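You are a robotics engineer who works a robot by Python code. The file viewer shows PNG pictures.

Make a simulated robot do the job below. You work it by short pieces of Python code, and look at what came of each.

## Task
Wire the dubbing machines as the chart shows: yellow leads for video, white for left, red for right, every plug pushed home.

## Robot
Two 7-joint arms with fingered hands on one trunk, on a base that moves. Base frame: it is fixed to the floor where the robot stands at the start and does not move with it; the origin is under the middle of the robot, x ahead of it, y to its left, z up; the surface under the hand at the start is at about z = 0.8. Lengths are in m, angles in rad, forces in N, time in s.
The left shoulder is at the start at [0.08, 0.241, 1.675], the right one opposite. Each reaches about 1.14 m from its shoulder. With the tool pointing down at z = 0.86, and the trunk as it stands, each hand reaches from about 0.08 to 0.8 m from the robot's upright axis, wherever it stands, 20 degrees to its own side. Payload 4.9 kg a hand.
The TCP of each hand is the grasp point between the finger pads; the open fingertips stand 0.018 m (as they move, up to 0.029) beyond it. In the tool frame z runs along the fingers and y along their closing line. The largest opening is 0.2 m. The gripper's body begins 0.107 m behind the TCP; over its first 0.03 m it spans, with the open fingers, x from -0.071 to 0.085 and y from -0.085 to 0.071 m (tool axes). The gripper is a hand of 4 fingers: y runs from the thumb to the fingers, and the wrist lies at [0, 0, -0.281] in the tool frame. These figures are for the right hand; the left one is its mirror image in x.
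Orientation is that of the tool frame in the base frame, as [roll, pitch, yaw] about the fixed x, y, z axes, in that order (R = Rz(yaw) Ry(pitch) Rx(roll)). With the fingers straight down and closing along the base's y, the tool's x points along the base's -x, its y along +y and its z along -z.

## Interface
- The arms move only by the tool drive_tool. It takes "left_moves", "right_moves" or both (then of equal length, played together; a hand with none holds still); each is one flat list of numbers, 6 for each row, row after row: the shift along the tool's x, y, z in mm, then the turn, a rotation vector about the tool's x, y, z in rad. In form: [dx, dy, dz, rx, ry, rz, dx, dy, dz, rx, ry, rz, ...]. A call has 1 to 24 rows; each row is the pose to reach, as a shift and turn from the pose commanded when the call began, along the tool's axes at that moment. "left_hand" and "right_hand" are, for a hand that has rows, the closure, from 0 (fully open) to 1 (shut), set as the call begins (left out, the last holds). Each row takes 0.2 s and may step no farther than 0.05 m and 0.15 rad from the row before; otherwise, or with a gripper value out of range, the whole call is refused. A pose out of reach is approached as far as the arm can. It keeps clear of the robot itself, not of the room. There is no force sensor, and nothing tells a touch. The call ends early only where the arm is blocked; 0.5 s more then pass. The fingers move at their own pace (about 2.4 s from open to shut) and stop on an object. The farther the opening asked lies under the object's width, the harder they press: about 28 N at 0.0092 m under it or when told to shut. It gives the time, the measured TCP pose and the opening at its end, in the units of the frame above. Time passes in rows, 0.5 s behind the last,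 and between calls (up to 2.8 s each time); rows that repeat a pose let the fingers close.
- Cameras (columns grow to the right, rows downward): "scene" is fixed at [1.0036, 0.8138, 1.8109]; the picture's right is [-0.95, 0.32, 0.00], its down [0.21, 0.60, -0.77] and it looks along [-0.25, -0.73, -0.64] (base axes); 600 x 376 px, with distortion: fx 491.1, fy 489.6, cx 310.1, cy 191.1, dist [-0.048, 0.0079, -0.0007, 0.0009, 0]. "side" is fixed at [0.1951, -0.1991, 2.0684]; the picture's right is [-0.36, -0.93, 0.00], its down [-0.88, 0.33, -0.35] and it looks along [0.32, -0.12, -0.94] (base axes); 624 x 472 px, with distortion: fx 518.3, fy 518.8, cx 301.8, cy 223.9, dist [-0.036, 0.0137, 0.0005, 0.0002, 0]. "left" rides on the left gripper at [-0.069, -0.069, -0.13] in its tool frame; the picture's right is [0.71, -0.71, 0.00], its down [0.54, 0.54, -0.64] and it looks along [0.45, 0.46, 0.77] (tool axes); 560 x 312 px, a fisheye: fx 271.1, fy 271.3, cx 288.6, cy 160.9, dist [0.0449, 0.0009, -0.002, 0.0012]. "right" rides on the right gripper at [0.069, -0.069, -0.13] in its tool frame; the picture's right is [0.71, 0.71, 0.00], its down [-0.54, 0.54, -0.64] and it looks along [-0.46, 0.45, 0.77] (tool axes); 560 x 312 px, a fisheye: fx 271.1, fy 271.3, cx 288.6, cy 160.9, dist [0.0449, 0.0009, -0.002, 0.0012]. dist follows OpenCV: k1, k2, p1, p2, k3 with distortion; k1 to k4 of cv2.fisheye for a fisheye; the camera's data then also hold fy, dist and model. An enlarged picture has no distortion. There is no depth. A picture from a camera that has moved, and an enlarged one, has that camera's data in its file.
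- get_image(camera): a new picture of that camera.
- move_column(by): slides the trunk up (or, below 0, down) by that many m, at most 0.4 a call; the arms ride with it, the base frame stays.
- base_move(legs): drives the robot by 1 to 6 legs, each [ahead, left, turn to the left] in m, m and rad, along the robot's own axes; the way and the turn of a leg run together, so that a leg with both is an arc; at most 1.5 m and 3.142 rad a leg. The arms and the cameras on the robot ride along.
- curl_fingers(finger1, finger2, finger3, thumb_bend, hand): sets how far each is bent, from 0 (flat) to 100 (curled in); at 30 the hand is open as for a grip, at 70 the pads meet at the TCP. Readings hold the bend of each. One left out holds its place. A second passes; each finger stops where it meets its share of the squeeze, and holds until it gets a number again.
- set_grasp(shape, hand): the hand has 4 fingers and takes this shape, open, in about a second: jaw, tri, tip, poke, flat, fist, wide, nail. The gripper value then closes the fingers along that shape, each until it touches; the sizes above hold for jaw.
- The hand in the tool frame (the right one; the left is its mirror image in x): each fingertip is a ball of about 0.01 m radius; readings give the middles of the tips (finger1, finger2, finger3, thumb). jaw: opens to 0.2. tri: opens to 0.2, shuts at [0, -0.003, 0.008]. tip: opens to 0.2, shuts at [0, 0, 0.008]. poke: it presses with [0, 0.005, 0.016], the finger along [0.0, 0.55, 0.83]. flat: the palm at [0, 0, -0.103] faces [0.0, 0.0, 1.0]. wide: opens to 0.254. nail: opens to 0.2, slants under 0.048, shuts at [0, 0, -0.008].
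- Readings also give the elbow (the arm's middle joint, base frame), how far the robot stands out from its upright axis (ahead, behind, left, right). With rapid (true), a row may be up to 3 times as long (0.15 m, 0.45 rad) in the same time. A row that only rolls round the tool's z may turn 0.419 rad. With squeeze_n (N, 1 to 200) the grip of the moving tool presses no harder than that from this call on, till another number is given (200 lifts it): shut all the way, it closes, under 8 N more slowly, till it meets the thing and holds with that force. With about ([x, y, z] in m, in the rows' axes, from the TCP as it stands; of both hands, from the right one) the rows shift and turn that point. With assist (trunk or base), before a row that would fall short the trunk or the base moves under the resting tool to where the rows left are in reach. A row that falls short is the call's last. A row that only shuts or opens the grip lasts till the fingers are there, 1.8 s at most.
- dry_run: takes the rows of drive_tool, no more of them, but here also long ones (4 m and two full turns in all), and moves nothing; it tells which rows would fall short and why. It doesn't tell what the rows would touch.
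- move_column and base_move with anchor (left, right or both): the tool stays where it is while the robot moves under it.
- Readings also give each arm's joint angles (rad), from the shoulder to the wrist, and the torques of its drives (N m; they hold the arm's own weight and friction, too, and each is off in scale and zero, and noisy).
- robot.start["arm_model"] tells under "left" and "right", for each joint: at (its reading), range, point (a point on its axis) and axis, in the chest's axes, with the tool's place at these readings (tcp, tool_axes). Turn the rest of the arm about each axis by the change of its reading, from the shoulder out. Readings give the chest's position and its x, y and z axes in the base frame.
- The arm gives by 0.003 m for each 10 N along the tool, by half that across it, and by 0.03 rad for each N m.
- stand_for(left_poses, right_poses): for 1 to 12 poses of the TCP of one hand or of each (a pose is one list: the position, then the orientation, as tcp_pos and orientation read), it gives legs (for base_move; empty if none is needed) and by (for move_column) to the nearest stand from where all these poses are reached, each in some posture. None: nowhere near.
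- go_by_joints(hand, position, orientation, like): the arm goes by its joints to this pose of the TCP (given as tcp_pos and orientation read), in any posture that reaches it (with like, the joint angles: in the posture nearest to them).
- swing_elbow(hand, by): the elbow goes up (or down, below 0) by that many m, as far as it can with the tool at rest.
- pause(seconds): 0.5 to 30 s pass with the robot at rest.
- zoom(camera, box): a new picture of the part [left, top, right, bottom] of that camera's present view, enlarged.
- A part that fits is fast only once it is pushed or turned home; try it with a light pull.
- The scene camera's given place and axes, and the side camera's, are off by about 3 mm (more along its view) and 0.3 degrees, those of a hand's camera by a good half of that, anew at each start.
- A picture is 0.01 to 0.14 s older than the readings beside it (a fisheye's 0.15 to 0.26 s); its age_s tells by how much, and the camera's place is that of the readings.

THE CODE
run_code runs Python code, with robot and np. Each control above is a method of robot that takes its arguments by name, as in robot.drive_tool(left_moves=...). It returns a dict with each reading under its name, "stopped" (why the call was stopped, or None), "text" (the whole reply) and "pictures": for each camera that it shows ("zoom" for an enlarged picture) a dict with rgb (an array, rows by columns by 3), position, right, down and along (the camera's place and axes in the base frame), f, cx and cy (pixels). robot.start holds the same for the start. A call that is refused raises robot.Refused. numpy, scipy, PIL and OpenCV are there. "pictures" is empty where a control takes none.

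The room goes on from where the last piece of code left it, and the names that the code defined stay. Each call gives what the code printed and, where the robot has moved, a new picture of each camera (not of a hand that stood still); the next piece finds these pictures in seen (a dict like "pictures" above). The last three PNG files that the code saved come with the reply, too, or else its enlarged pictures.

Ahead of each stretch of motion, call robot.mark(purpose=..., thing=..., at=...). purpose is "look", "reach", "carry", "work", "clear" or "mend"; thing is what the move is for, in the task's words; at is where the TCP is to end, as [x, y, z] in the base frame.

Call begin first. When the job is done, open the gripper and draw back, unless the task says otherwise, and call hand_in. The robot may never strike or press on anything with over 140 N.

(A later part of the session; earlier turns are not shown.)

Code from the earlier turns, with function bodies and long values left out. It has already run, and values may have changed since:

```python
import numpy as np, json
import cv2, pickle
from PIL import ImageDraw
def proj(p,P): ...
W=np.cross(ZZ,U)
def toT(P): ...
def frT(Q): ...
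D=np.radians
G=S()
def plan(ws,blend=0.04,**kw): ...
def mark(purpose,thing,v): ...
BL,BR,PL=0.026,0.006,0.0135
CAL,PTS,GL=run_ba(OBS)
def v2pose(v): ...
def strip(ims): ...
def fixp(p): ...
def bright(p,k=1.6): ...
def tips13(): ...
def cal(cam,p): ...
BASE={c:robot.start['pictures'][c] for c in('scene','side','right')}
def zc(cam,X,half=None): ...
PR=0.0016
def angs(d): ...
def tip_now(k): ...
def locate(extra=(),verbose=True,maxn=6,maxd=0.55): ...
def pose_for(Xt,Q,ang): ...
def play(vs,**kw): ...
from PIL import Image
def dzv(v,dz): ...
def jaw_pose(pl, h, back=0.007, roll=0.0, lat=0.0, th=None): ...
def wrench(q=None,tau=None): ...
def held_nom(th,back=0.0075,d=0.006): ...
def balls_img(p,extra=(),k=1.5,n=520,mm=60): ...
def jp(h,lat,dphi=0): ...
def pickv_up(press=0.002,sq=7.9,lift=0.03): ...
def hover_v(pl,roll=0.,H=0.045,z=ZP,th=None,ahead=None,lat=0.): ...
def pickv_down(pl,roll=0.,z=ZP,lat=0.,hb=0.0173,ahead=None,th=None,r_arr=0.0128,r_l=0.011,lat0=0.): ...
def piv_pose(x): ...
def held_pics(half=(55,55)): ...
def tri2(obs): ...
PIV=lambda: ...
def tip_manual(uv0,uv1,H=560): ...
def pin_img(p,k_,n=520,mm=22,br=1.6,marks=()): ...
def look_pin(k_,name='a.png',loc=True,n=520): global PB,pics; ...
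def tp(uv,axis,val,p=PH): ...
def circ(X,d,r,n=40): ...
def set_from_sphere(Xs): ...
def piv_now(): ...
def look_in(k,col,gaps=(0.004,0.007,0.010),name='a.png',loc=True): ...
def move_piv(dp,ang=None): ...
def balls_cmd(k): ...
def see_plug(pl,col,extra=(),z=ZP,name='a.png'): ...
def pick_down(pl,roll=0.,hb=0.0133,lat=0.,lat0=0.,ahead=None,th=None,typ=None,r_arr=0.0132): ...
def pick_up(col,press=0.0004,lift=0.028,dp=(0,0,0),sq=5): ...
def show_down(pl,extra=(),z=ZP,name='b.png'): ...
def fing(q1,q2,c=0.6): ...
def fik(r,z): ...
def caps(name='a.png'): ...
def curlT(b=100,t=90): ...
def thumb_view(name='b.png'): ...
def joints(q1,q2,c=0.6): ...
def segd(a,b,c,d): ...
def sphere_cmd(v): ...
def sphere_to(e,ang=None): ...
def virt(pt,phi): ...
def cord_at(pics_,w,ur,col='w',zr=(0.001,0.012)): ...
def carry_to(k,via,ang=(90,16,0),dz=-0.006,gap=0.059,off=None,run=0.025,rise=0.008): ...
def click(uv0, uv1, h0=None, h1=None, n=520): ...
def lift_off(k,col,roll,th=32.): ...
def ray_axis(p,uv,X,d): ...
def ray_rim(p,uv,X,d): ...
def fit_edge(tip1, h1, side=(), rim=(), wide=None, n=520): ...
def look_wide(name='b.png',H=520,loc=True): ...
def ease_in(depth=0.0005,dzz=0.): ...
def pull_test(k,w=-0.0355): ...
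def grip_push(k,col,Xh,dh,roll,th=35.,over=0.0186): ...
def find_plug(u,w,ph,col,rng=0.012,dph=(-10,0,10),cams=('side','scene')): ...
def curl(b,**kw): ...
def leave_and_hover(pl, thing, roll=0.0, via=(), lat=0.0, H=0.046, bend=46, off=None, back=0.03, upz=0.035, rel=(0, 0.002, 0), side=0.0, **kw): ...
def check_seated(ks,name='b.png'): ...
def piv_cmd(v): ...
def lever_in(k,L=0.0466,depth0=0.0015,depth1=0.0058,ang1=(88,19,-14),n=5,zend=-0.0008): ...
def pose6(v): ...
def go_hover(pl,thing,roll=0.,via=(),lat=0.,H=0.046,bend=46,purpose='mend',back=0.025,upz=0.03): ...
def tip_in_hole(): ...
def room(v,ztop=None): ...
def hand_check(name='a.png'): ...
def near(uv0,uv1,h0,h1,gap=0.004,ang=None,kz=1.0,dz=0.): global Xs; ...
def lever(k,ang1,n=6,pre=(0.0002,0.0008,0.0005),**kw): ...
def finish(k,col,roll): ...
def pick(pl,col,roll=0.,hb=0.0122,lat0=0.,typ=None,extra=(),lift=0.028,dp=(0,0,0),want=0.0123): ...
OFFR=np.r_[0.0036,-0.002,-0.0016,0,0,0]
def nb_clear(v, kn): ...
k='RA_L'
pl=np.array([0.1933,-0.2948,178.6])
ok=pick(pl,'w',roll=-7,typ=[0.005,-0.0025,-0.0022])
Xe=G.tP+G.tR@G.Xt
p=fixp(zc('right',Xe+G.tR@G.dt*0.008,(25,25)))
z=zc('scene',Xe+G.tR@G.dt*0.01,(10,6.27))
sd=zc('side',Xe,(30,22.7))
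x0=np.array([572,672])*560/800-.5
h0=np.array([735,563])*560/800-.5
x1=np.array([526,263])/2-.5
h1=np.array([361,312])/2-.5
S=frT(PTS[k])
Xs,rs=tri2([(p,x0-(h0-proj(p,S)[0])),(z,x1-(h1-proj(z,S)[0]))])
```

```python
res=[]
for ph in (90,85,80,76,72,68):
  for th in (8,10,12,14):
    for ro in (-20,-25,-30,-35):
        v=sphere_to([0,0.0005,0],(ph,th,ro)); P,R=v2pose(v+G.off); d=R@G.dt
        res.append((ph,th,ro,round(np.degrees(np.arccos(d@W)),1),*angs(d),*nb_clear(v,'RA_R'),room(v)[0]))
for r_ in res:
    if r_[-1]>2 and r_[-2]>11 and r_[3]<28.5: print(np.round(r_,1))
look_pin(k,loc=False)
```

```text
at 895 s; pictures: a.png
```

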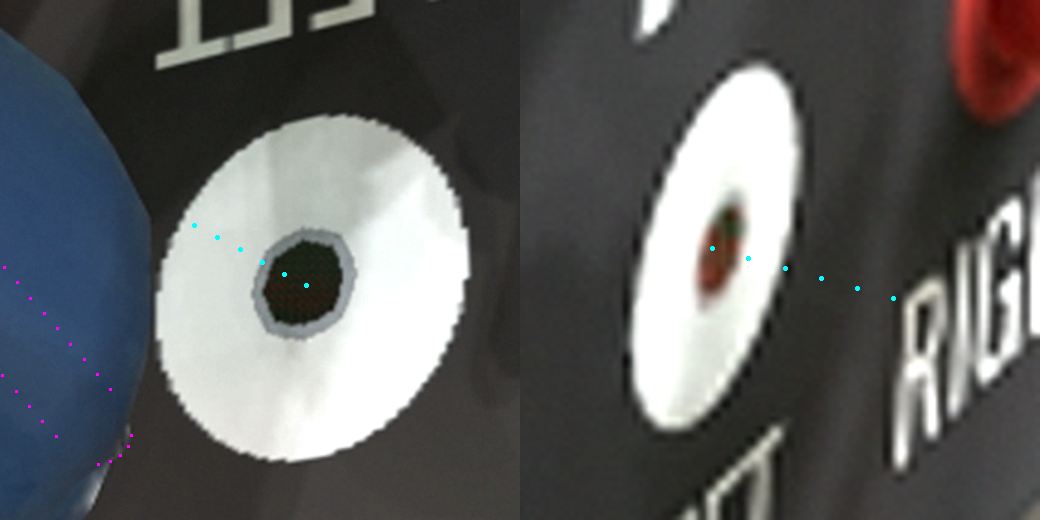

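```python
for r_ in res:
    if r_[1] in(10,14): print(np.round(r_,1))
look_pin(k,loc=False)
```

```text
[ 90.   10.  -20.   25.   95.4  24.5  17.4   6.7   0.1]
[ 90.   10.  -25.   25.   97.6  23.9  18.1   8.3  -0.6]
[ 90.   10.  -30.   25.   99.8  23.1  19.1  10.3  -1.3]
[ 90.   10.  -35.   25.  101.8  22.2  20.4  12.5  -2. ]
[ 90.   14.  -20.   29.   97.   28.2  16.4   5.4   4.5]
[ 90.   14.  -25.   29.   99.6  27.5  16.6   6.1   4.2]
[ 90.   14.  -30.   29.  102.1  26.5  17.2   7.5   3.9]
[ 90.   14.  -35.   29.  104.4  25.4  18.2   9.5   3.1]
[ 85.   10.  -20.   24.5  90.4  24.5  20.7  10.1  -3. ]
[ 85.   10.  -25.   24.   92.6  23.9  21.4  11.7  -4.3]
[ 85.   10.  -30.   23.6  94.8  23.1  22.5  13.6  -5.6]
[ 85.   10.  -35.   23.2  96.8  22.2  23.8  15.8  -8.5]
[ 85.   14.  -20.   28.3  92.   28.2  19.7   8.7   1.5]
[ 85.   14.  -25.   27.8  94.6  27.5  19.9   9.5   0.5]
[ 85.   14.  -30.   27.4  97.1  26.5  20.6  11.   -0.5]
[ 85.   14.  -35.   27.   99.4  25.4  21.6  13.   -1.9]
[ 80.   10.  -20.   24.9  85.4  24.5  24.2  14.1  -6.1]
[ 80.   10.  -25.   24.   87.6  23.9  24.9  15.3  -8. ]
[ 80.   10.  -30.   23.1  89.8  23.1  26.   17.2 -10. ]
[ 80.   10.  -35.   22.3  91.8  22.2  27.3  19.3 -15.9]
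[ 80.   14.  -20.   28.4  87.   28.2  23.1  12.6  -1.7]
[ 80.   14.  -25.   27.5  89.6  27.5  23.4  13.2  -3.2]
[ 80.   14.  -30.   26.6  92.1  26.5  24.2  14.7  -4.9]
[ 80.   14.  -35.   25.7  94.4  25.4  25.2  16.6  -9.4]
[ 76.   10.  -20.   25.9  81.4  24.5  27.1  17.5  -8.6]
[ 76.   10.  -25.   24.7  83.6  23.9  27.8  18.6 -10.9]
[ 76.   10.  -30.   23.5  85.8  23.1  28.8  20.2 -15.8]
[ 76.   10.  -35.   22.3  87.8  22.2  30.1  22.3 -21.8]
[ 76.   14.  -20.   29.   83.   28.2  26.   16.1  -4.2]
[ 76.   14.  -25.   27.8  85.6  27.5  26.3  16.6  -6.2]
[ 76.   14.  -30.   26.6  88.1  26.5  27.1  17.8  -9.4]
[ 76.   14.  -35.   25.4  90.4  25.4  28.1  19.7 -15.3]
[ 72.   10.  -20.   27.4  77.4  24.5  30.2  21.  -11. ]
[ 72.   10.  -25.   25.9  79.6  23.9  30.8  22.  -13.8]
[ 72.   10.  -30.   24.5  81.8  23.1  31.8  23.4 -21.9]
[ 72.   10.  -35.   23.   83.8  22.2  33.   25.3 -27.5]
[ 72.   14.  -20.   30.1  79.   28.2  29.1  19.7  -6.7]
[ 72.   14.  -25.   28.7  81.6  27.5  29.3  20.1  -9.2]
[ 72.   14.  -30.   27.1  84.1  26.5  30.   21.2 -15.6]
[ 72.   14.  -35.   25.6  86.4  25.4  31.1  22.8 -21.2]
[ 68.   10.  -20.   29.3  73.4  24.5  33.3  24.6 -13.4]
[ 68.   10.  -25.   27.7  75.6  23.9  33.8  25.4 -17.3]
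[ 68.   10.  -30.   26.   77.8  23.1  34.7  26.7 -27.9]
[ 68.   10.  -35.   24.3  79.8  22.2  35.9  28.5 -33.1]
[ 68.   14.  -20.   31.7  75.   28.2  32.2  23.3  -9.2]
[ 68.   14.  -25.   30.   77.6  27.5  32.4  23.7 -14.5]
[ 68.   14.  -30.   28.2  80.1  26.5  33.   24.6 -21.7]
[ 68.   14.  -35.   26.4  82.4  25.4  34.1  26.1 -26.9]
at 895 s; pictures: a.png
```

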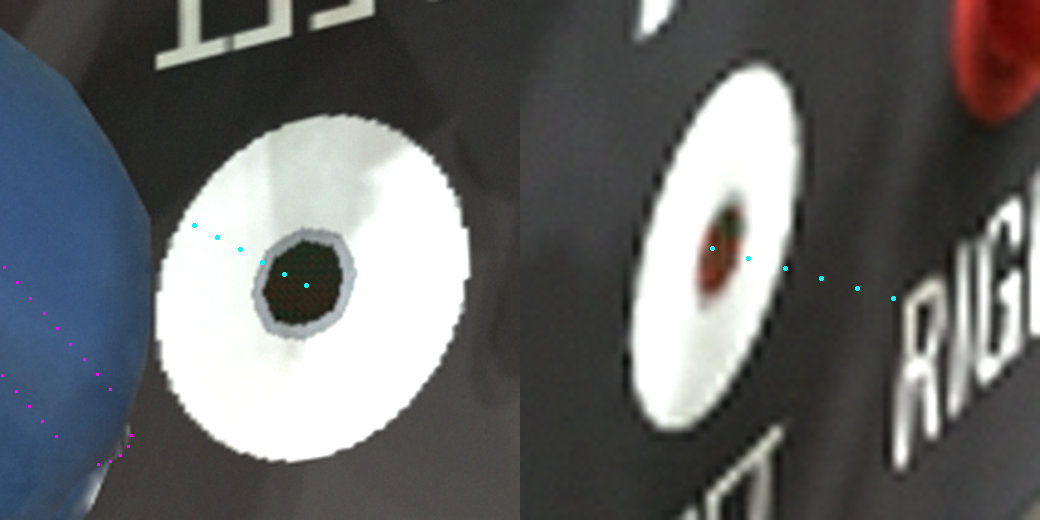

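```python
def room_c(v,ztop=0.982):
    # finger2's first link as a round bar, against the panel and its top edge; and the left finger
    P,R=v2pose(v+G.off); s_=np.linspace(0,1,30)[:,None]; n=np.array([0,0.95,0.31])*0.0115
    link=(np.array([0,0.046,-0.048])-n)*(1-s_)+(np.array([0,0.068,-0.115])-n)*s_
    pts=np.vstack([link,[[0.079,0,-0.048],[0.04,0,-0.0115]]]); T=toT(P+pts@R.T); wp=PTS[k][1]
    d=np.where(T[:,2]>ztop,np.hypot(np.maximum(wp-T[:,1],0),T[:,2]-ztop),wp-T[:,1])-0.0115
    return round(d.min()*1000,1)
print(PTS[k])
for ph in (82,79,76,73):
  for th in (13,15):
    for ro in (-5,-10,-15,-20):
        v=sphere_to([0,0.0005,0],(ph,th,ro)); P,R=v2pose(v+G.off); d=R@G.dt
        print(ph,th,ro,'entry',round(np.degrees(np.arccos(d@W)),1),angs(d),nb_clear(v,'RA_R'),'room',room(v)[0],room_c(v))
look_pin(k,loc=False)
```

```text
[0.6145 0.0044 0.9257]
82 13 -5 entry 29.4 [80.7 28. ] [23.3 12.9] room 1.1 2.8
82 13 -10 entry 28.7 [83.3 28. ] [22.6 11.9] room 0.4 1.9
82 13 -15 entry 28.0 [86.  27.7] [22.  11.5] room -0.9 1.1
82 13 -20 entry 27.3 [88.6 27.3] [21.9 11.3] room -1.6 0.1
82 15 -5 entry 31.2 [80.8 30. ] [23.4 13.2] room 3.2 4.7
82 15 -10 entry 30.5 [83.7 30. ] [22.6 11.9] room 2.5 3.9
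82 15 -15 entry 29.9 [86.6 29.7] [21.8 11.3] room 1.4 3.1
82 15 -20 entry 29.2 [89.4 29.1] [21.5 10.7] room 0.7 2.2
79 13 -5 entry 30.4 [77.7 28. ] [25.3 14.9] room 0.0 2.2
79 13 -10 entry 29.5 [80.3 28. ] [24.7 14.1] room -0.9 1.1
79 13 -15 entry 28.6 [83.  27.7] [24.2 13.9] room -2.5 -0.0
79 13 -20 entry 27.6 [85.6 27.3] [24.1 13.8] room -3.4 -1.3
79 15 -5 entry 32.2 [77.8 30. ] [25.4 15. ] room 2.1 4.1
79 15 -10 entry 31.2 [80.7 30. ] [24.6 14. ] room 1.1 3.1
79 15 -15 entry 30.3 [83.6 29.7] [23.9 13.6] room -0.3 2.0
79 15 -20 entry 29.4 [86.4 29.1] [23.6 13.2] room -1.2 0.8
76 13 -5 entry 31.6 [74.7 28. ] [27.4 17.1] room -1.0 1.6
76 13 -10 entry 30.5 [77.3 28. ] [26.9 16.6] room -2.2 0.2
76 13 -15 entry 29.4 [80.  27.7] [26.4 16.5] room -4.1 -1.2
76 13 -20 entry 28.2 [82.6 27.3] [26.3 16.4] room -5.3 -2.7
76 15 -5 entry 33.3 [74.8 30. ] [27.4 17.1] room 1.0 3.5
76 15 -10 entry 32.2 [77.7 30. ] [26.7 16.4] room -0.2 2.2
76 15 -15 entry 31.0 [80.6 29.7] [26.1 16.1] room -1.9 0.8
76 15 -20 entry 29.8 [83.4 29.1] [25.8 15.8] room -3.1 -0.7
73 13 -5 entry 33.1 [71.7 28. ] [29.6 19.4] room -2.1 0.9
73 13 -10 entry 31.8 [74.3 28. ] [29.1 19.1] room -3.5 -0.7
73 13 -15 entry 30.4 [77.  27.7] [28.6 19.1] room -5.7 -2.3
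73 13 -20 entry 29.1 [79.6 27.3] [28.6 19.1] room -7.2 -4.1
73 15 -5 entry 34.6 [71.8 30. ] [29.6 19.4] room -0.1 2.8
73 15 -10 entry 33.3 [74.7 30. ] [28.9 18.9] room -1.6 1.2
73 15 -15 entry 32.0 [77.6 29.7] [28.3 18.6] room -3.6 -0.4
73 15 -20 entry 30.6 [80.4 29.1] [28.  18.5] room -5.0 -2.1
at 895 s; pictures: a.png
```

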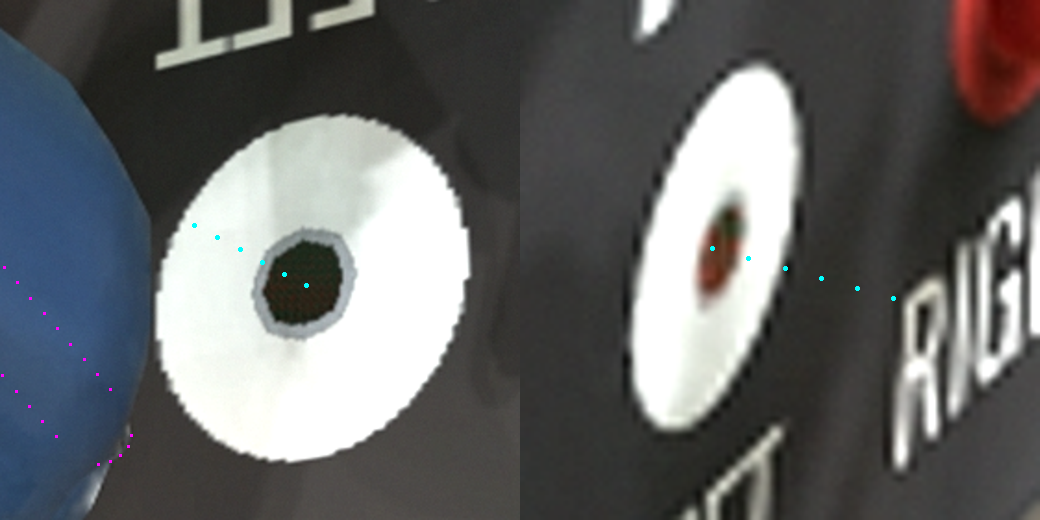

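```python
v=sphere_to([0,-0.005,0.0],(79,14,-12)); vs=plan([v],vmax=0.007,wmax=0.05)
print([nb_clear(x,'RA_R')[1] for x in vs],room_c(v))
mark('carry',G.thing,v); play(vs); print(tips13())
look_wide(); look_pin(k,loc=False); tip_now(k)
```

```text
[np.float64(31.6), np.float64(30.0), np.float64(27.3), np.float64(24.4), np.float64(21.9), np.float64(20.3), np.float64(19.6), np.float64(19.3), np.float64(19.2)] 7.1
t 896.9  | cmd [ 0.6034 -0.0407  0.9024] [ 79.  14. -12.] | m-c [ 3.4 -1.2 -0.3] | r,z,x,y [10.1 -9.   0.4  0.2] | F [ 0.6  0.  -0.7]
([0.0105, -0.0002, -0.0091], [-0.0098, 0.0006, -0.0088])
locate ['RA_V', 'RA_L'] true-meas [ 1.2 -0.4 -0.1] true-cmd [ 4.7 -1.7 -0.4] [ 0.45 -0.1  -0.25] res mm 0.22
tip-socket mm [-0.7 -5.6  1.1] [82.1 28.6]
at 897 s; pictures: scene, right, side, b.png, a.png
```

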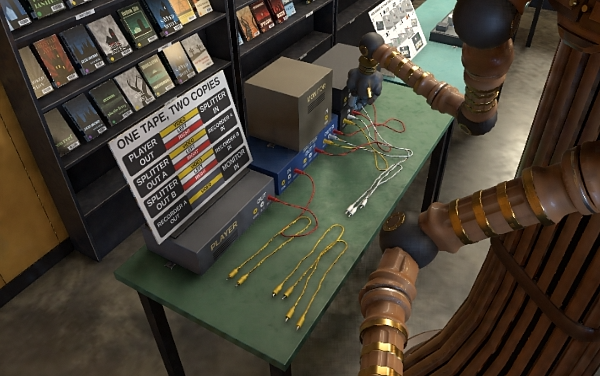

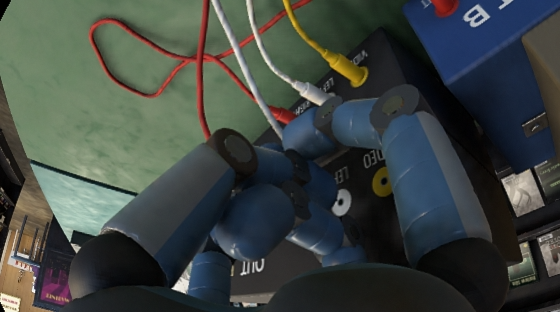

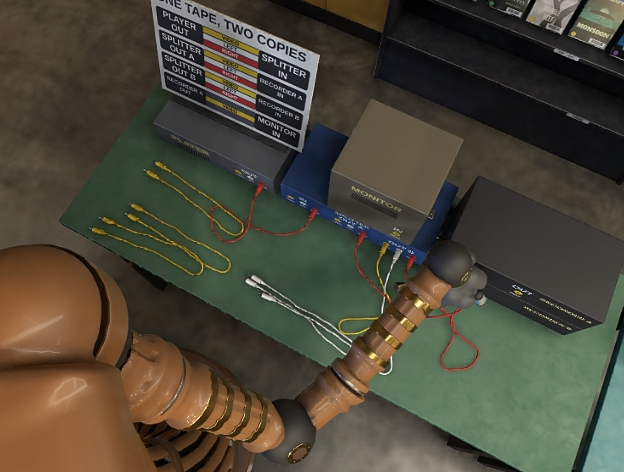

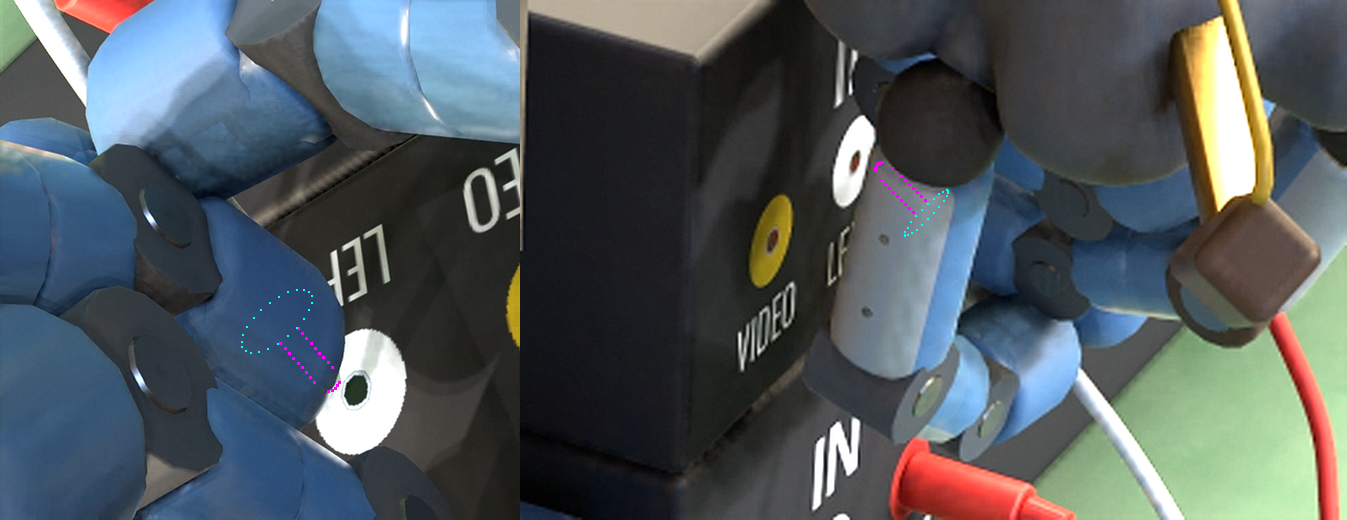

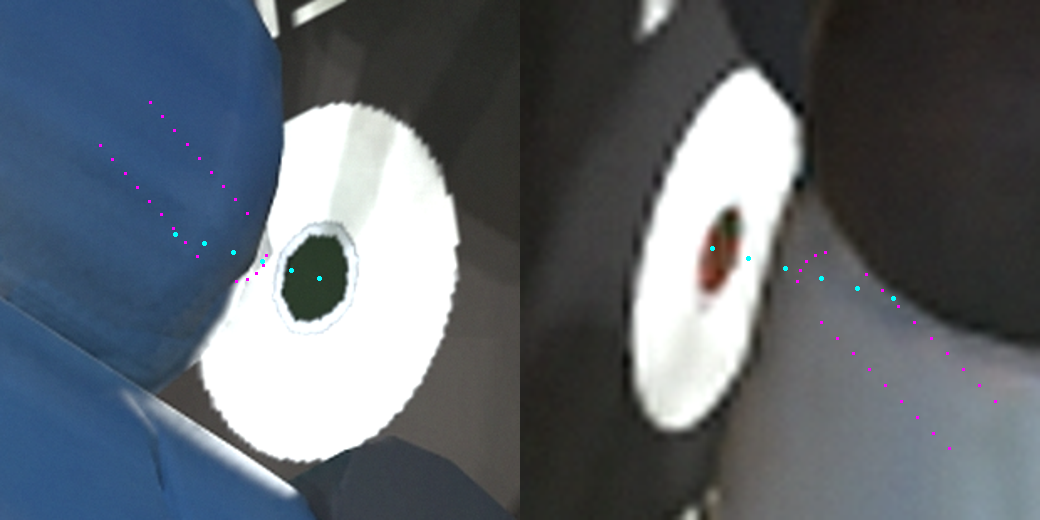

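```python
p_old=p
def tipview(p_,P_,R_,half=0.006,n=500,g=1.0):
    # picture resampled in the tool frame about the modelled sphere, across the hand camera's ray
    Sp=G.Xt+G.dt*(BL/2+PL-PR); C=np.array([0.069,-0.069,-0.13]); a=(Sp-C)/np.linalg.norm(Sp-C)
    e1=np.array([.707,.707,0]); e1-=a*(e1@a); e1/=np.linalg.norm(e1); e2=np.cross(a,e1)
    s=np.linspace(-half,half,n); X=Sp+s[None,:,None]*e1+s[:,None,None]*e2
    uv=proj(p_,(P_+X.reshape(-1,3)@R_.T)).reshape(n,n,2).astype(np.float32)
    I=cv2.remap(p_['rgb'],uv[...,0],uv[...,1],cv2.INTER_CUBIC); I=Image.fromarray(np.clip(255*(I/255.)**g,0,255).astype(np.uint8)); dr=ImageDraw.Draw(I)
    for t in np.linspace(0,2*np.pi,24): x=n/2+np.cos(t)*PR/half*n/2; y=n/2+np.sin(t)*PR/half*n/2; dr.rectangle([x-1,y-1,x+1,y+1],fill='magenta')
    G.tv=(Sp,a,e1,e2,half,n); return I
import cv2
Sp=G.tP+G.tR@(G.Xt+G.dt*(BL/2+PL-PR))
p=fixp(zc('right',Sp,(20,20)))
strip([tipview(p,G.tP,G.tR,g=1.0),tipview(p,G.tP,G.tR,g=0.55)]).save('a.png')
Image.fromarray(p_old['rgb'][400:540,350:490]).resize((560,560),Image.LANCZOS).save('b.png')
```

```text
at 897 s; pictures: a.png, b.png
```

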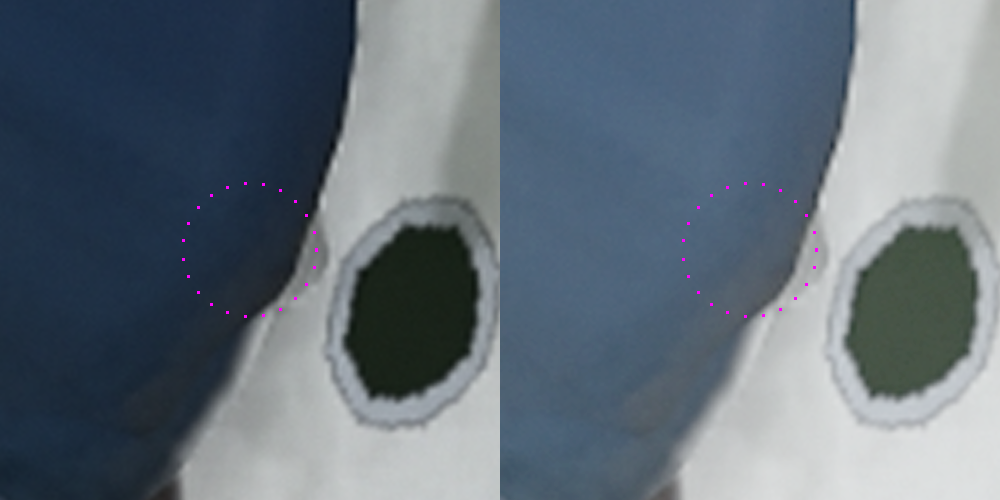

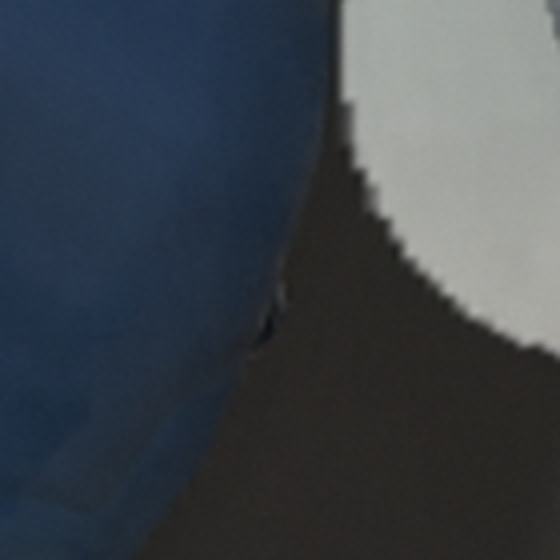

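```python
def tip_by_ray(px,py,hx=None,hy=None):
    # clicks (tipview picture) on the sphere's middle and the hole's middle; keeps the modelled distance from the camera
    Sp,a,e1,e2,half,n=G.tv; f=lambda x,y:Sp+(x-n/2)/(n/2)*half*e1+(y-n/2)/(n/2)*half*e2
    Xs=G.tP+G.tR@f(px,py); C=G.tP+G.tR@np.array([0.069,-0.069,-0.13]); S=frT(PTS[k])
    if hx is not None:
        r=G.tP+G.tR@f(hx,hy)-C; r/=np.linalg.norm(r); Hc=C+r*((S-C)@r); print('hole off mm',np.round((toT(Hc)-PTS[k])*1000,2)); Xs=Xs-(Hc-S)
    set_from_sphere(Xs); G.e_s=toT(Xs)-PTS[k]; G.off=G.t-G.c
    G.ray=(PTS[k]-toT(C))/np.linalg.norm(PTS[k]-toT(C)); print('ray',np.round(G.ray,2),'off the ray mm',np.round((G.e_s-G.ray*(G.e_s@G.ray))*1000,2),'along',round(G.e_s@G.ray*1000,1))
tip_by_ray(260,255,413,312)
v=G.c.copy(); v[:3]+=-G.ray*0.0032+[0,0,0.0002]-G.e_s
mark('carry',G.thing,v); play([(G.c+v)/2,v,v]); print(tips13())
locate(); Sp=G.tP+G.tR@(G.Xt+G.dt*(BL/2+PL-PR)); p=fixp(zc('right',Sp,(20,20)))
tipview(p,G.tP,G.tR,g=0.7).save('b.png'); look_pin(k,loc=False); print(np.round((toT(Sp)-PTS[k])*1000,1))
```

```text
hole off mm [ 0.16 -0.17 -0.06]
sphere-socket [-1.2 -6.6  0.5] slide,pitch,yaw [ 0.3 14.7 -3.2] world [82.6 28.6]
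ray [ 0.62  0.69 -0.37] off the ray mm [ 2.19 -2.82 -1.59] along -5.5
t 897.7  | cmd [ 0.6026 -0.0363  0.9034] [ 79.  14. -12.] | m-c [ 5.  -1.6 -1.4] | r,z,x,y [10.1 -9.   0.4  0.2] | F [ 0.5  0.5 -0.7]
([0.0105, -0.0002, -0.0091], [-0.0098, 0.0006, -0.0088])
locate ['RA_V', 'RA_L'] true-meas [-1.   1.1  0.5] true-cmd [ 4.  -0.5 -0.9] [-0.23  0.24  0.02] res mm 0.08
[-2.1 -1.3  1.2]
at 898 s; pictures: scene, right, side, b.png, a.png
```

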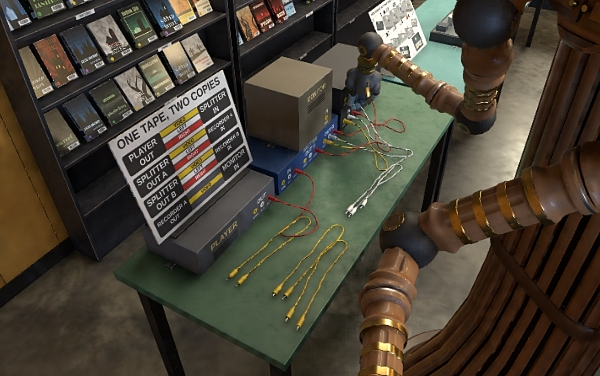

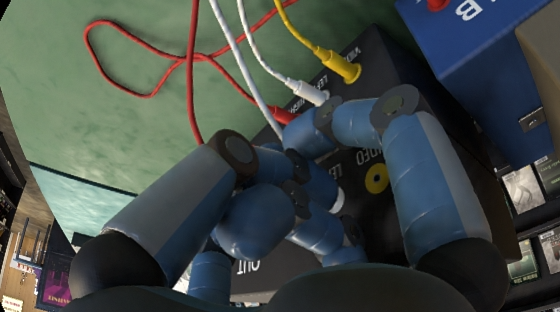

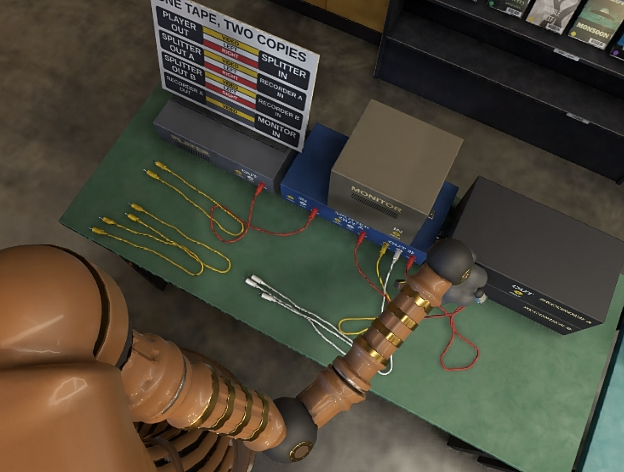

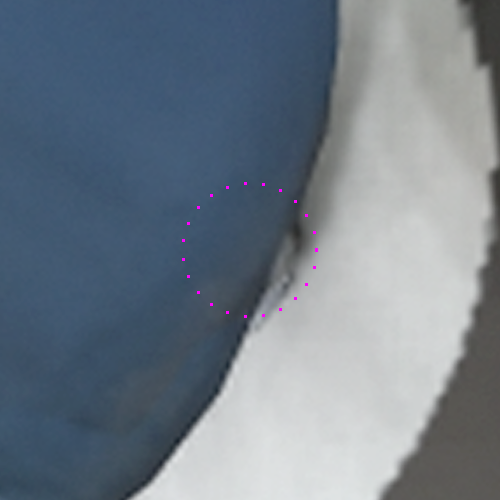

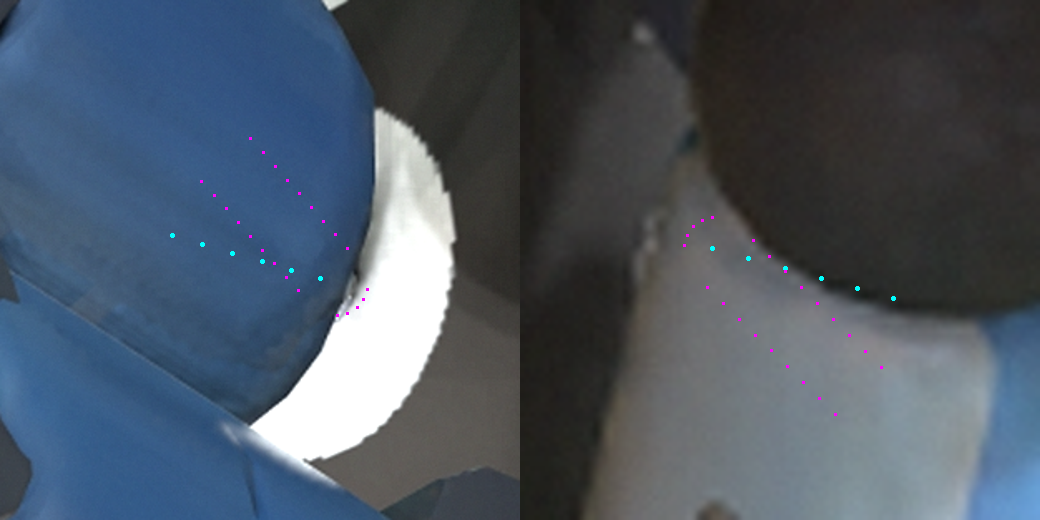

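```python
v=G.c.copy(); v[:3]+=[0.0019,0.0021,-0.0008]
mark('carry',G.thing,v); play([(G.c+v)/2,v,v]); print(tips13())
locate(); Sp=G.tP+G.tR@(G.Xt+G.dt*(BL/2+PL-PR)); p=fixp(zc('right',Sp,(20,20)))
tipview(p,G.tP,G.tR,g=0.7,half=0.01).save('b.png'); look_pin(k,loc=False); print(np.round((toT(Sp)-PTS[k])*1000,1),np.round(piv_now()*1000,1),G.r['right_fingertips'])
```

```text
t 898.3  | cmd [ 0.6045 -0.0342  0.9026] [ 79.  14. -12.] | m-c [ 4.3 -1.4 -0.1] | r,z,x,y [10.1 -9.1  0.4 -0.7] | F [ 0.9  1.5 -0.8]
([0.0105, -0.0002, -0.0091], [-0.0098, -0.0012, -0.0091])
locate ['RA_V', 'RA_L'] true-meas [-0.3  0.1 -0.9] true-cmd [ 4.  -1.3 -1. ] [-0.22  0.24  0.02] res mm 0.13
[-0.2  0.   0.3] [ -6.  -40.4 -22.3] [[0.0105, -0.0002, -0.0091], [0.0, -0.0199, -0.0728], [-0.0098, -0.0012, -0.0091], [0.0005, 0.0242, -0.0262]]
at 898 s; pictures: scene, side, b.png, a.png
```

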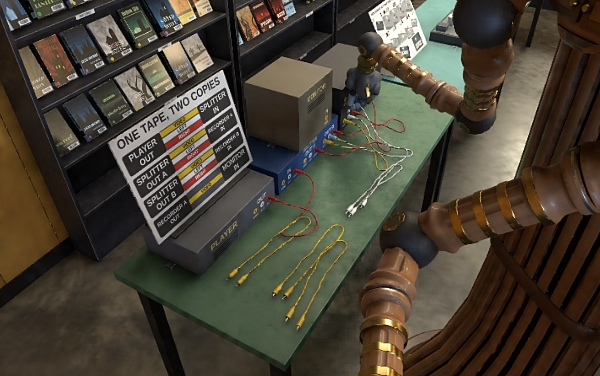

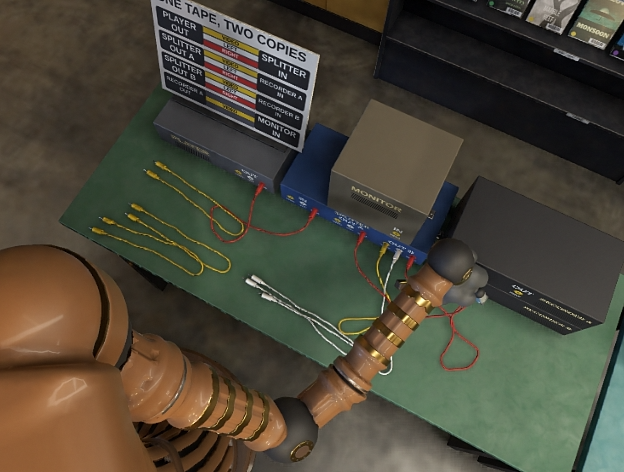

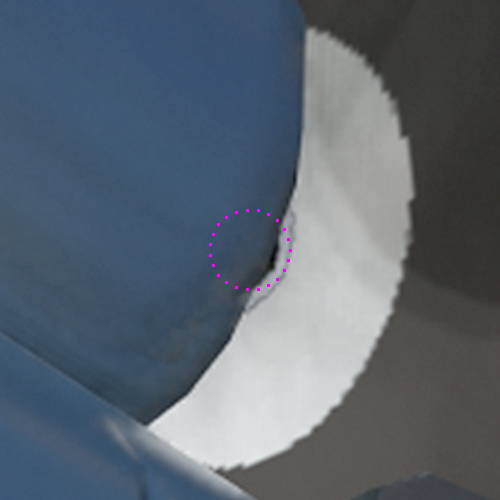

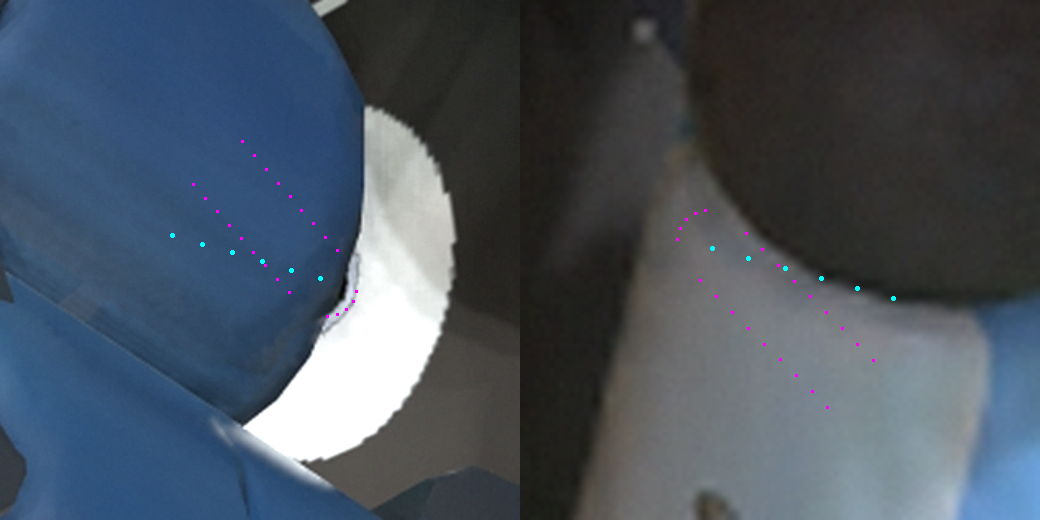

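```python
def lever_part(lat1,ang1,dep0,dep1,n=3,L=0.0466):
    off=G.t-G.c; off[3:]=0; G.off=off; a0=G.c[3:].copy(); p0=piv_cmd(G.c); vs=[]
    print('pivot',np.round(p0*1000,1),'depth now',round((p0[1]+np.sqrt(L*L-p0[0]**2-p0[2]**2))*1000,1))
    for s in np.linspace(0,1,n+1)[1:]:
        lat=p0[[0,2]]*(1-s)+np.array(lat1)*s; w=dep0+(dep1-dep0)*s-np.sqrt(L*L-lat@lat)
        vs.append(pose_for(PIV(),PTS[k]+[lat[0],w,lat[1]],a0+(np.array(ang1)-a0)*s)-off)
    return vs
vs=lever_part([-0.006,-0.012],(79,15.5,-15),0.0008,0.0018)
print([(nb_clear(x,'RA_R')[1],room_c(x)) for x in vs])
mark('carry',G.thing,vs[-1]); play(vs); print(tips13())
look_wide(); look_pin(k,loc=False); print(np.round(piv_now()*1000,1))
```

```text
pivot [ -6.  -40.4 -22.3] depth now 0.1
[(np.float64(15.1), np.float64(3.7)), (np.float64(16.5), np.float64(5.5)), (np.float64(18.5), np.float64(6.9))]
t 899.5  | cmd [ 0.6046 -0.0366  0.9128] [ 79.   15.5 -15. ] | m-c [ 3.9 -1.3 -0.1] | r,z,x,y [10.4 -8.4 -0.8 -1.3] | F [ 0.3  1.2 -0.3]
([0.0095, -0.0014, -0.009], [-0.0112, -0.0012, -0.0078])
locate ['RA_V', 'RA_L'] true-meas [ 0.   0.2 -0.1] true-cmd [ 4.  -1.  -0.2] [-0.12  0.06 -0.07] res mm 0.1
[ -6.1 -42.6 -11.3]
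at 899 s; pictures: scene, right, side, b.png, a.png
```

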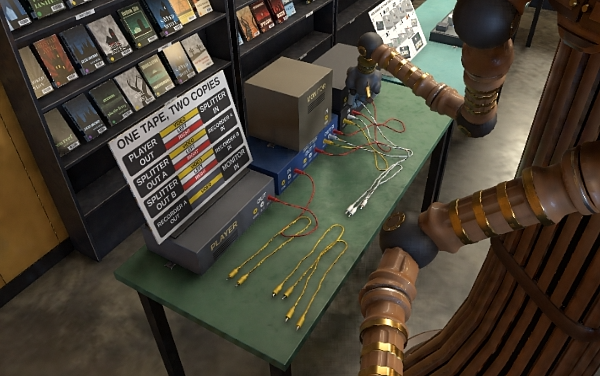

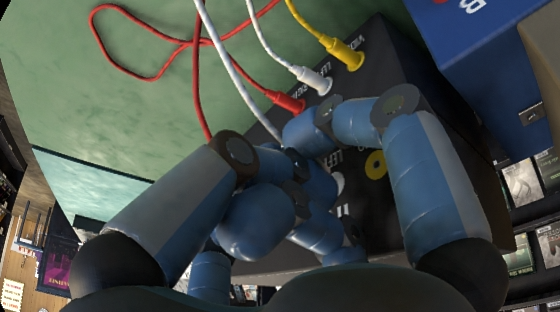

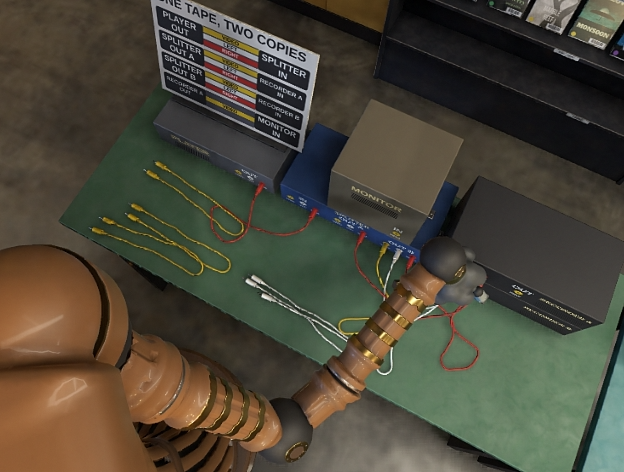

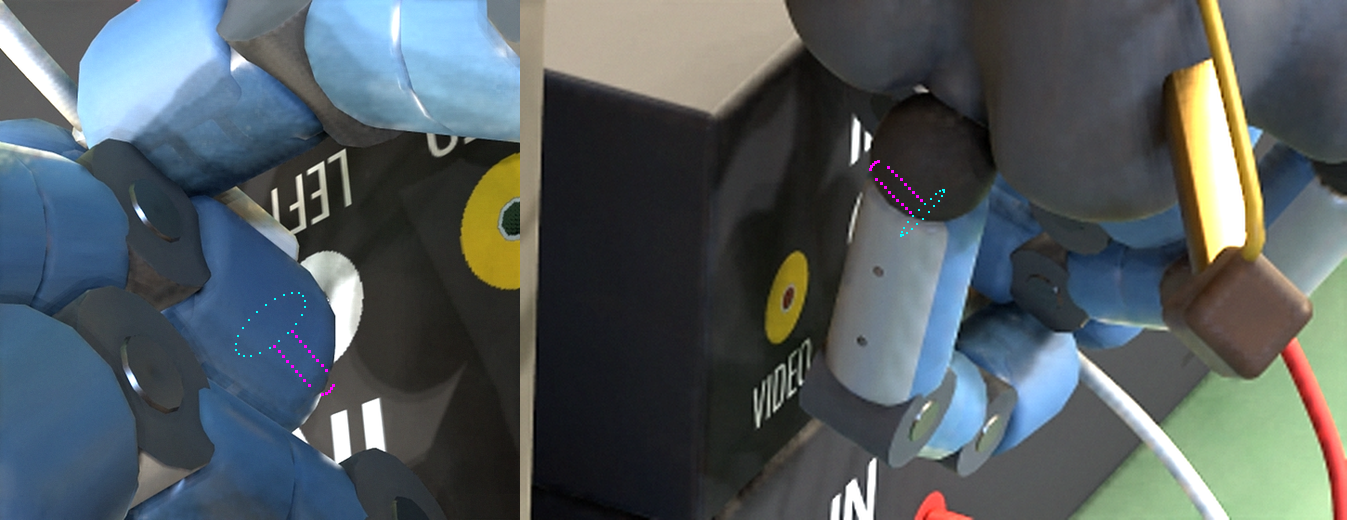

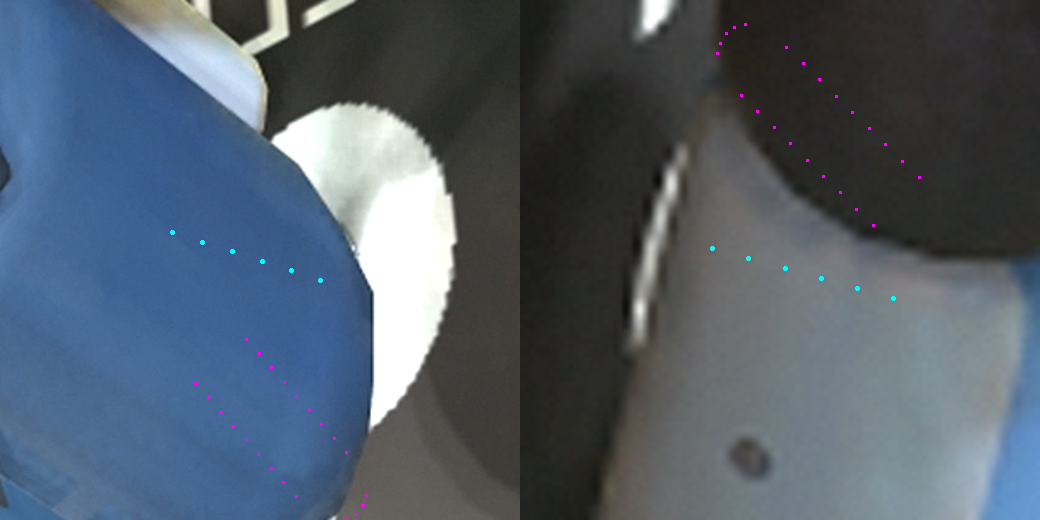

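```python
vs=lever_part([0,-0.0008],(87,19,-16),0.0022,0.0045,n=4)
print([(nb_clear(x,'RA_R')[1],room_c(x)) for x in vs])
mark('carry',G.thing,vs[-1]); play(vs); print(tips13())
look_wide(); look_pin(k,loc=False); print(np.round(piv_now()*1000,1))
```

```text
pivot [ -6.1 -42.6 -11.3] depth now 2.2
[(np.float64(18.7), np.float64(8.7)), (np.float64(19.1), np.float64(10.4)), (np.float64(19.9), np.float64(11.7)), (np.float64(20.9), np.float64(12.8))]
t 900.8  | cmd [ 0.6106 -0.036   0.9233] [ 87.  19. -16.] | m-c [ 2.8 -1.7 -1.2] | r,z,x,y [11.3 -9.   0.1  0.2] | F [ 0.6  1.5 -0.4]
([0.0114, -0.0002, -0.0091], [-0.0112, 0.0006, -0.0089])
locate ['RA_V', 'RA_L'] true-meas [1.2 0.4 1. ] true-cmd [ 4.  -1.2 -0.2] [ 0.06  0.24 -0.09] res mm 0.2
[  0.1 -42.3  -0.8]
at 901 s; pictures: scene, right, side, b.png, a.png
```

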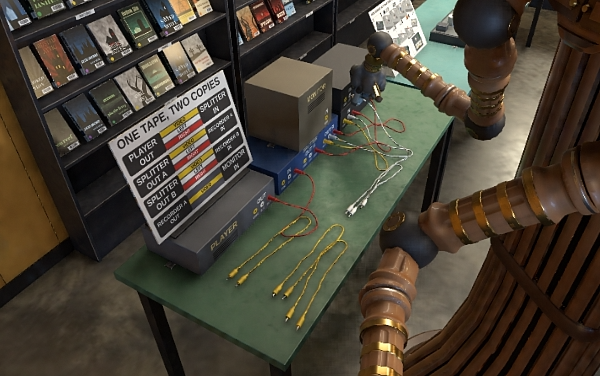

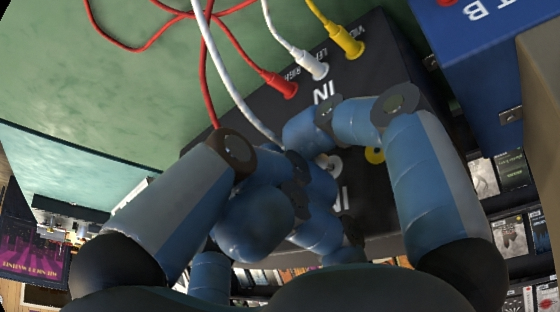

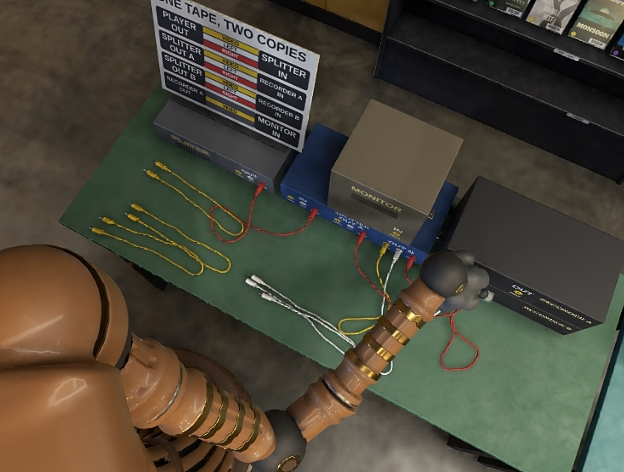

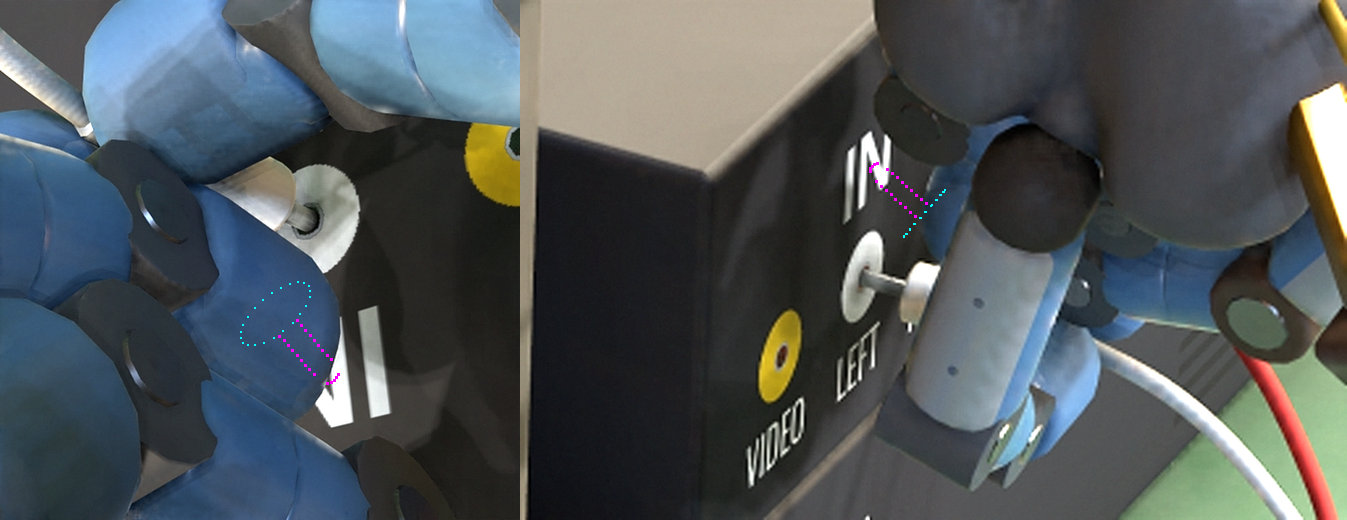

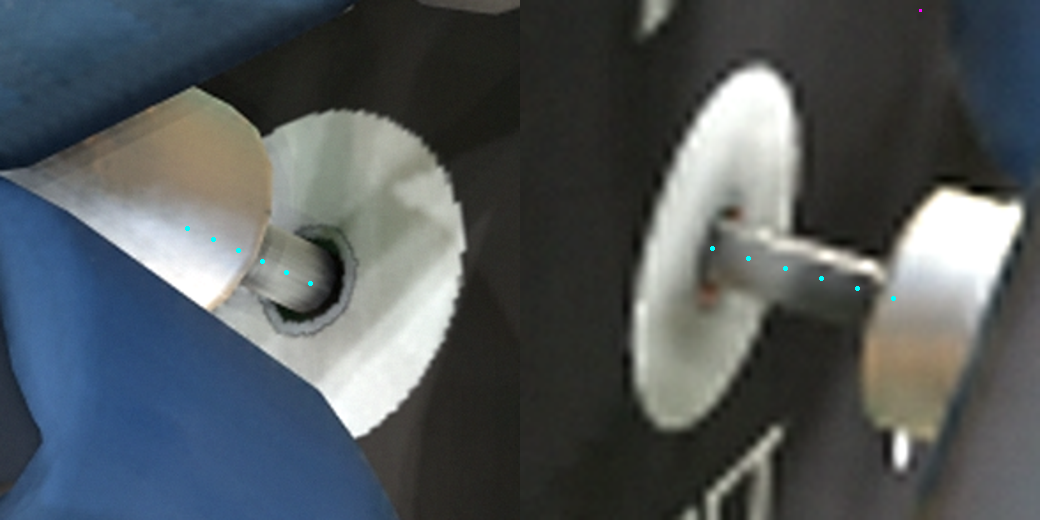

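```python
a=G.c.copy(); a[1]+=0.0017; mark('carry',G.thing,a); play([(G.c+a)/2,a]); print(tips13())
look_pin(k); print(np.round(piv_now()*1000,1))
```

```text
t 901.7  | cmd [ 0.6106 -0.0343  0.9233] [ 87.  19. -16.] | m-c [ 4.2 -1.1 -0.6] | r,z,x,y [11.  -9.3  0.4 -0.4] | F [ 0.7  3.1 -0.8]
([0.0114, -0.0002, -0.0091], [-0.0106, -0.0006, -0.0095])
locate ['RA_V', 'RA_L'] true-meas [ 0.7  0.  -0.1] true-cmd [ 4.9 -1.1 -0.8] [-0.1   0.28 -0.09] res mm 0.18
[  0.9 -40.4  -1.3]
at 902 s; pictures: scene, side, a.png
```

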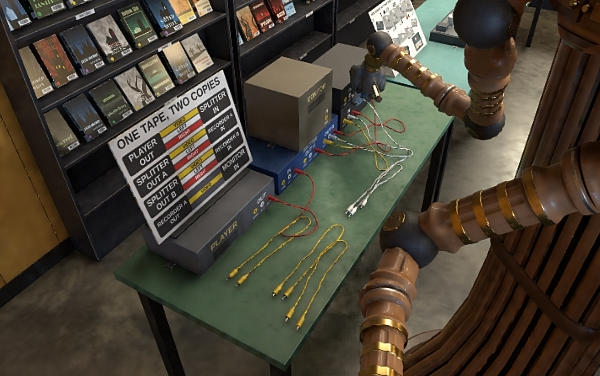

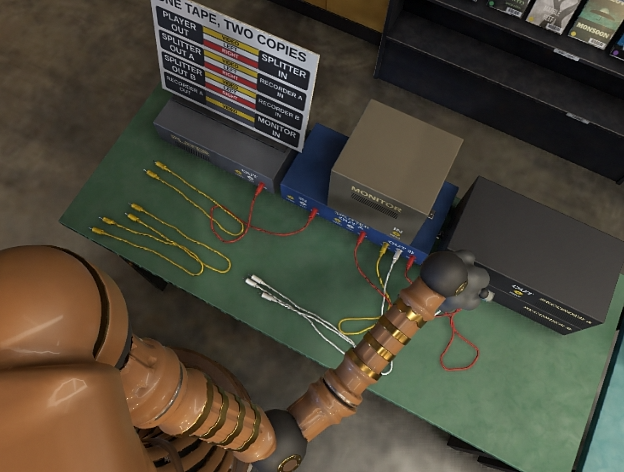

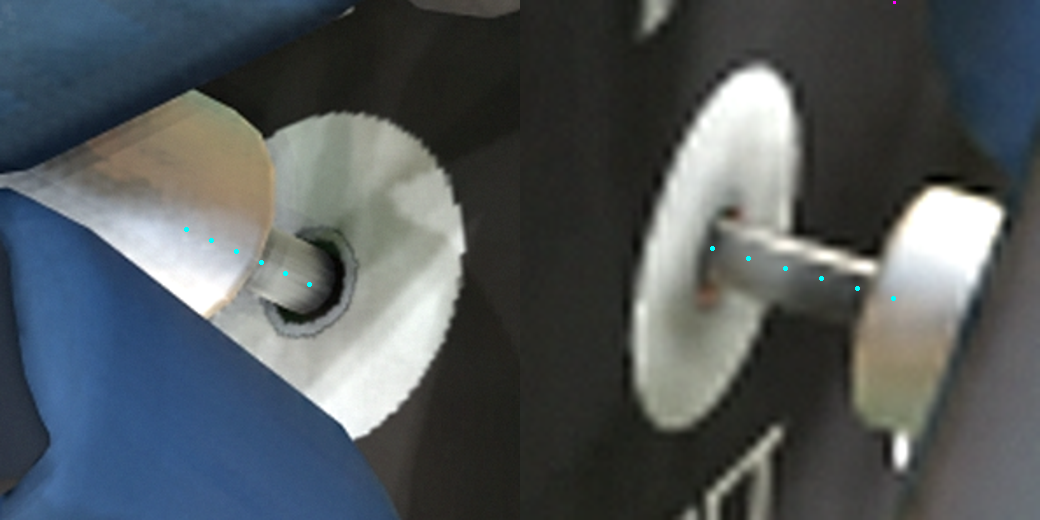

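```python
ok=finish(k,'w',-14); print(ok)
```

```text
t 903.5  | cmd [ 0.6096 -0.0413  0.9433] [ 90.  32. -14.] | m-c [ 4.6 -1.6 -0.9] | r,z,x,y [  8.8 -10.    0.1  -0.5] | F [ 0.4  0.3 -1.2]
curl 65.5 t 904.8  | cmd [ 0.6096 -0.0413  0.9433] [ 90.  32. -14.] | m-c [ 4.6 -1.6 -0.8] | r,z,x,y [17.2  4.3  0.1 -0.2] | F [ 0.3  0.4 -0.9]
[[0.0174, -0.0005, 0.0044], [0.0002, -0.0234, -0.0703], [-0.0171, 0.0, 0.0042], [0.0001, 0.0233, -0.0279]]
locate [] true-meas [0. 0. 0.] true-cmd [ 4.6 -1.6 -0.8] [ 0.05 -0.22  0.02] res mm None
gap mm 16.0 pitch -3.7 yaw -20.8 score 0.16
relief in tool [20.  -3.7 16.3] tips [-0.0012 -0.0495  0.0197]
CHECK
False
at 905 s; pictures: scene, right, side, a.png
```

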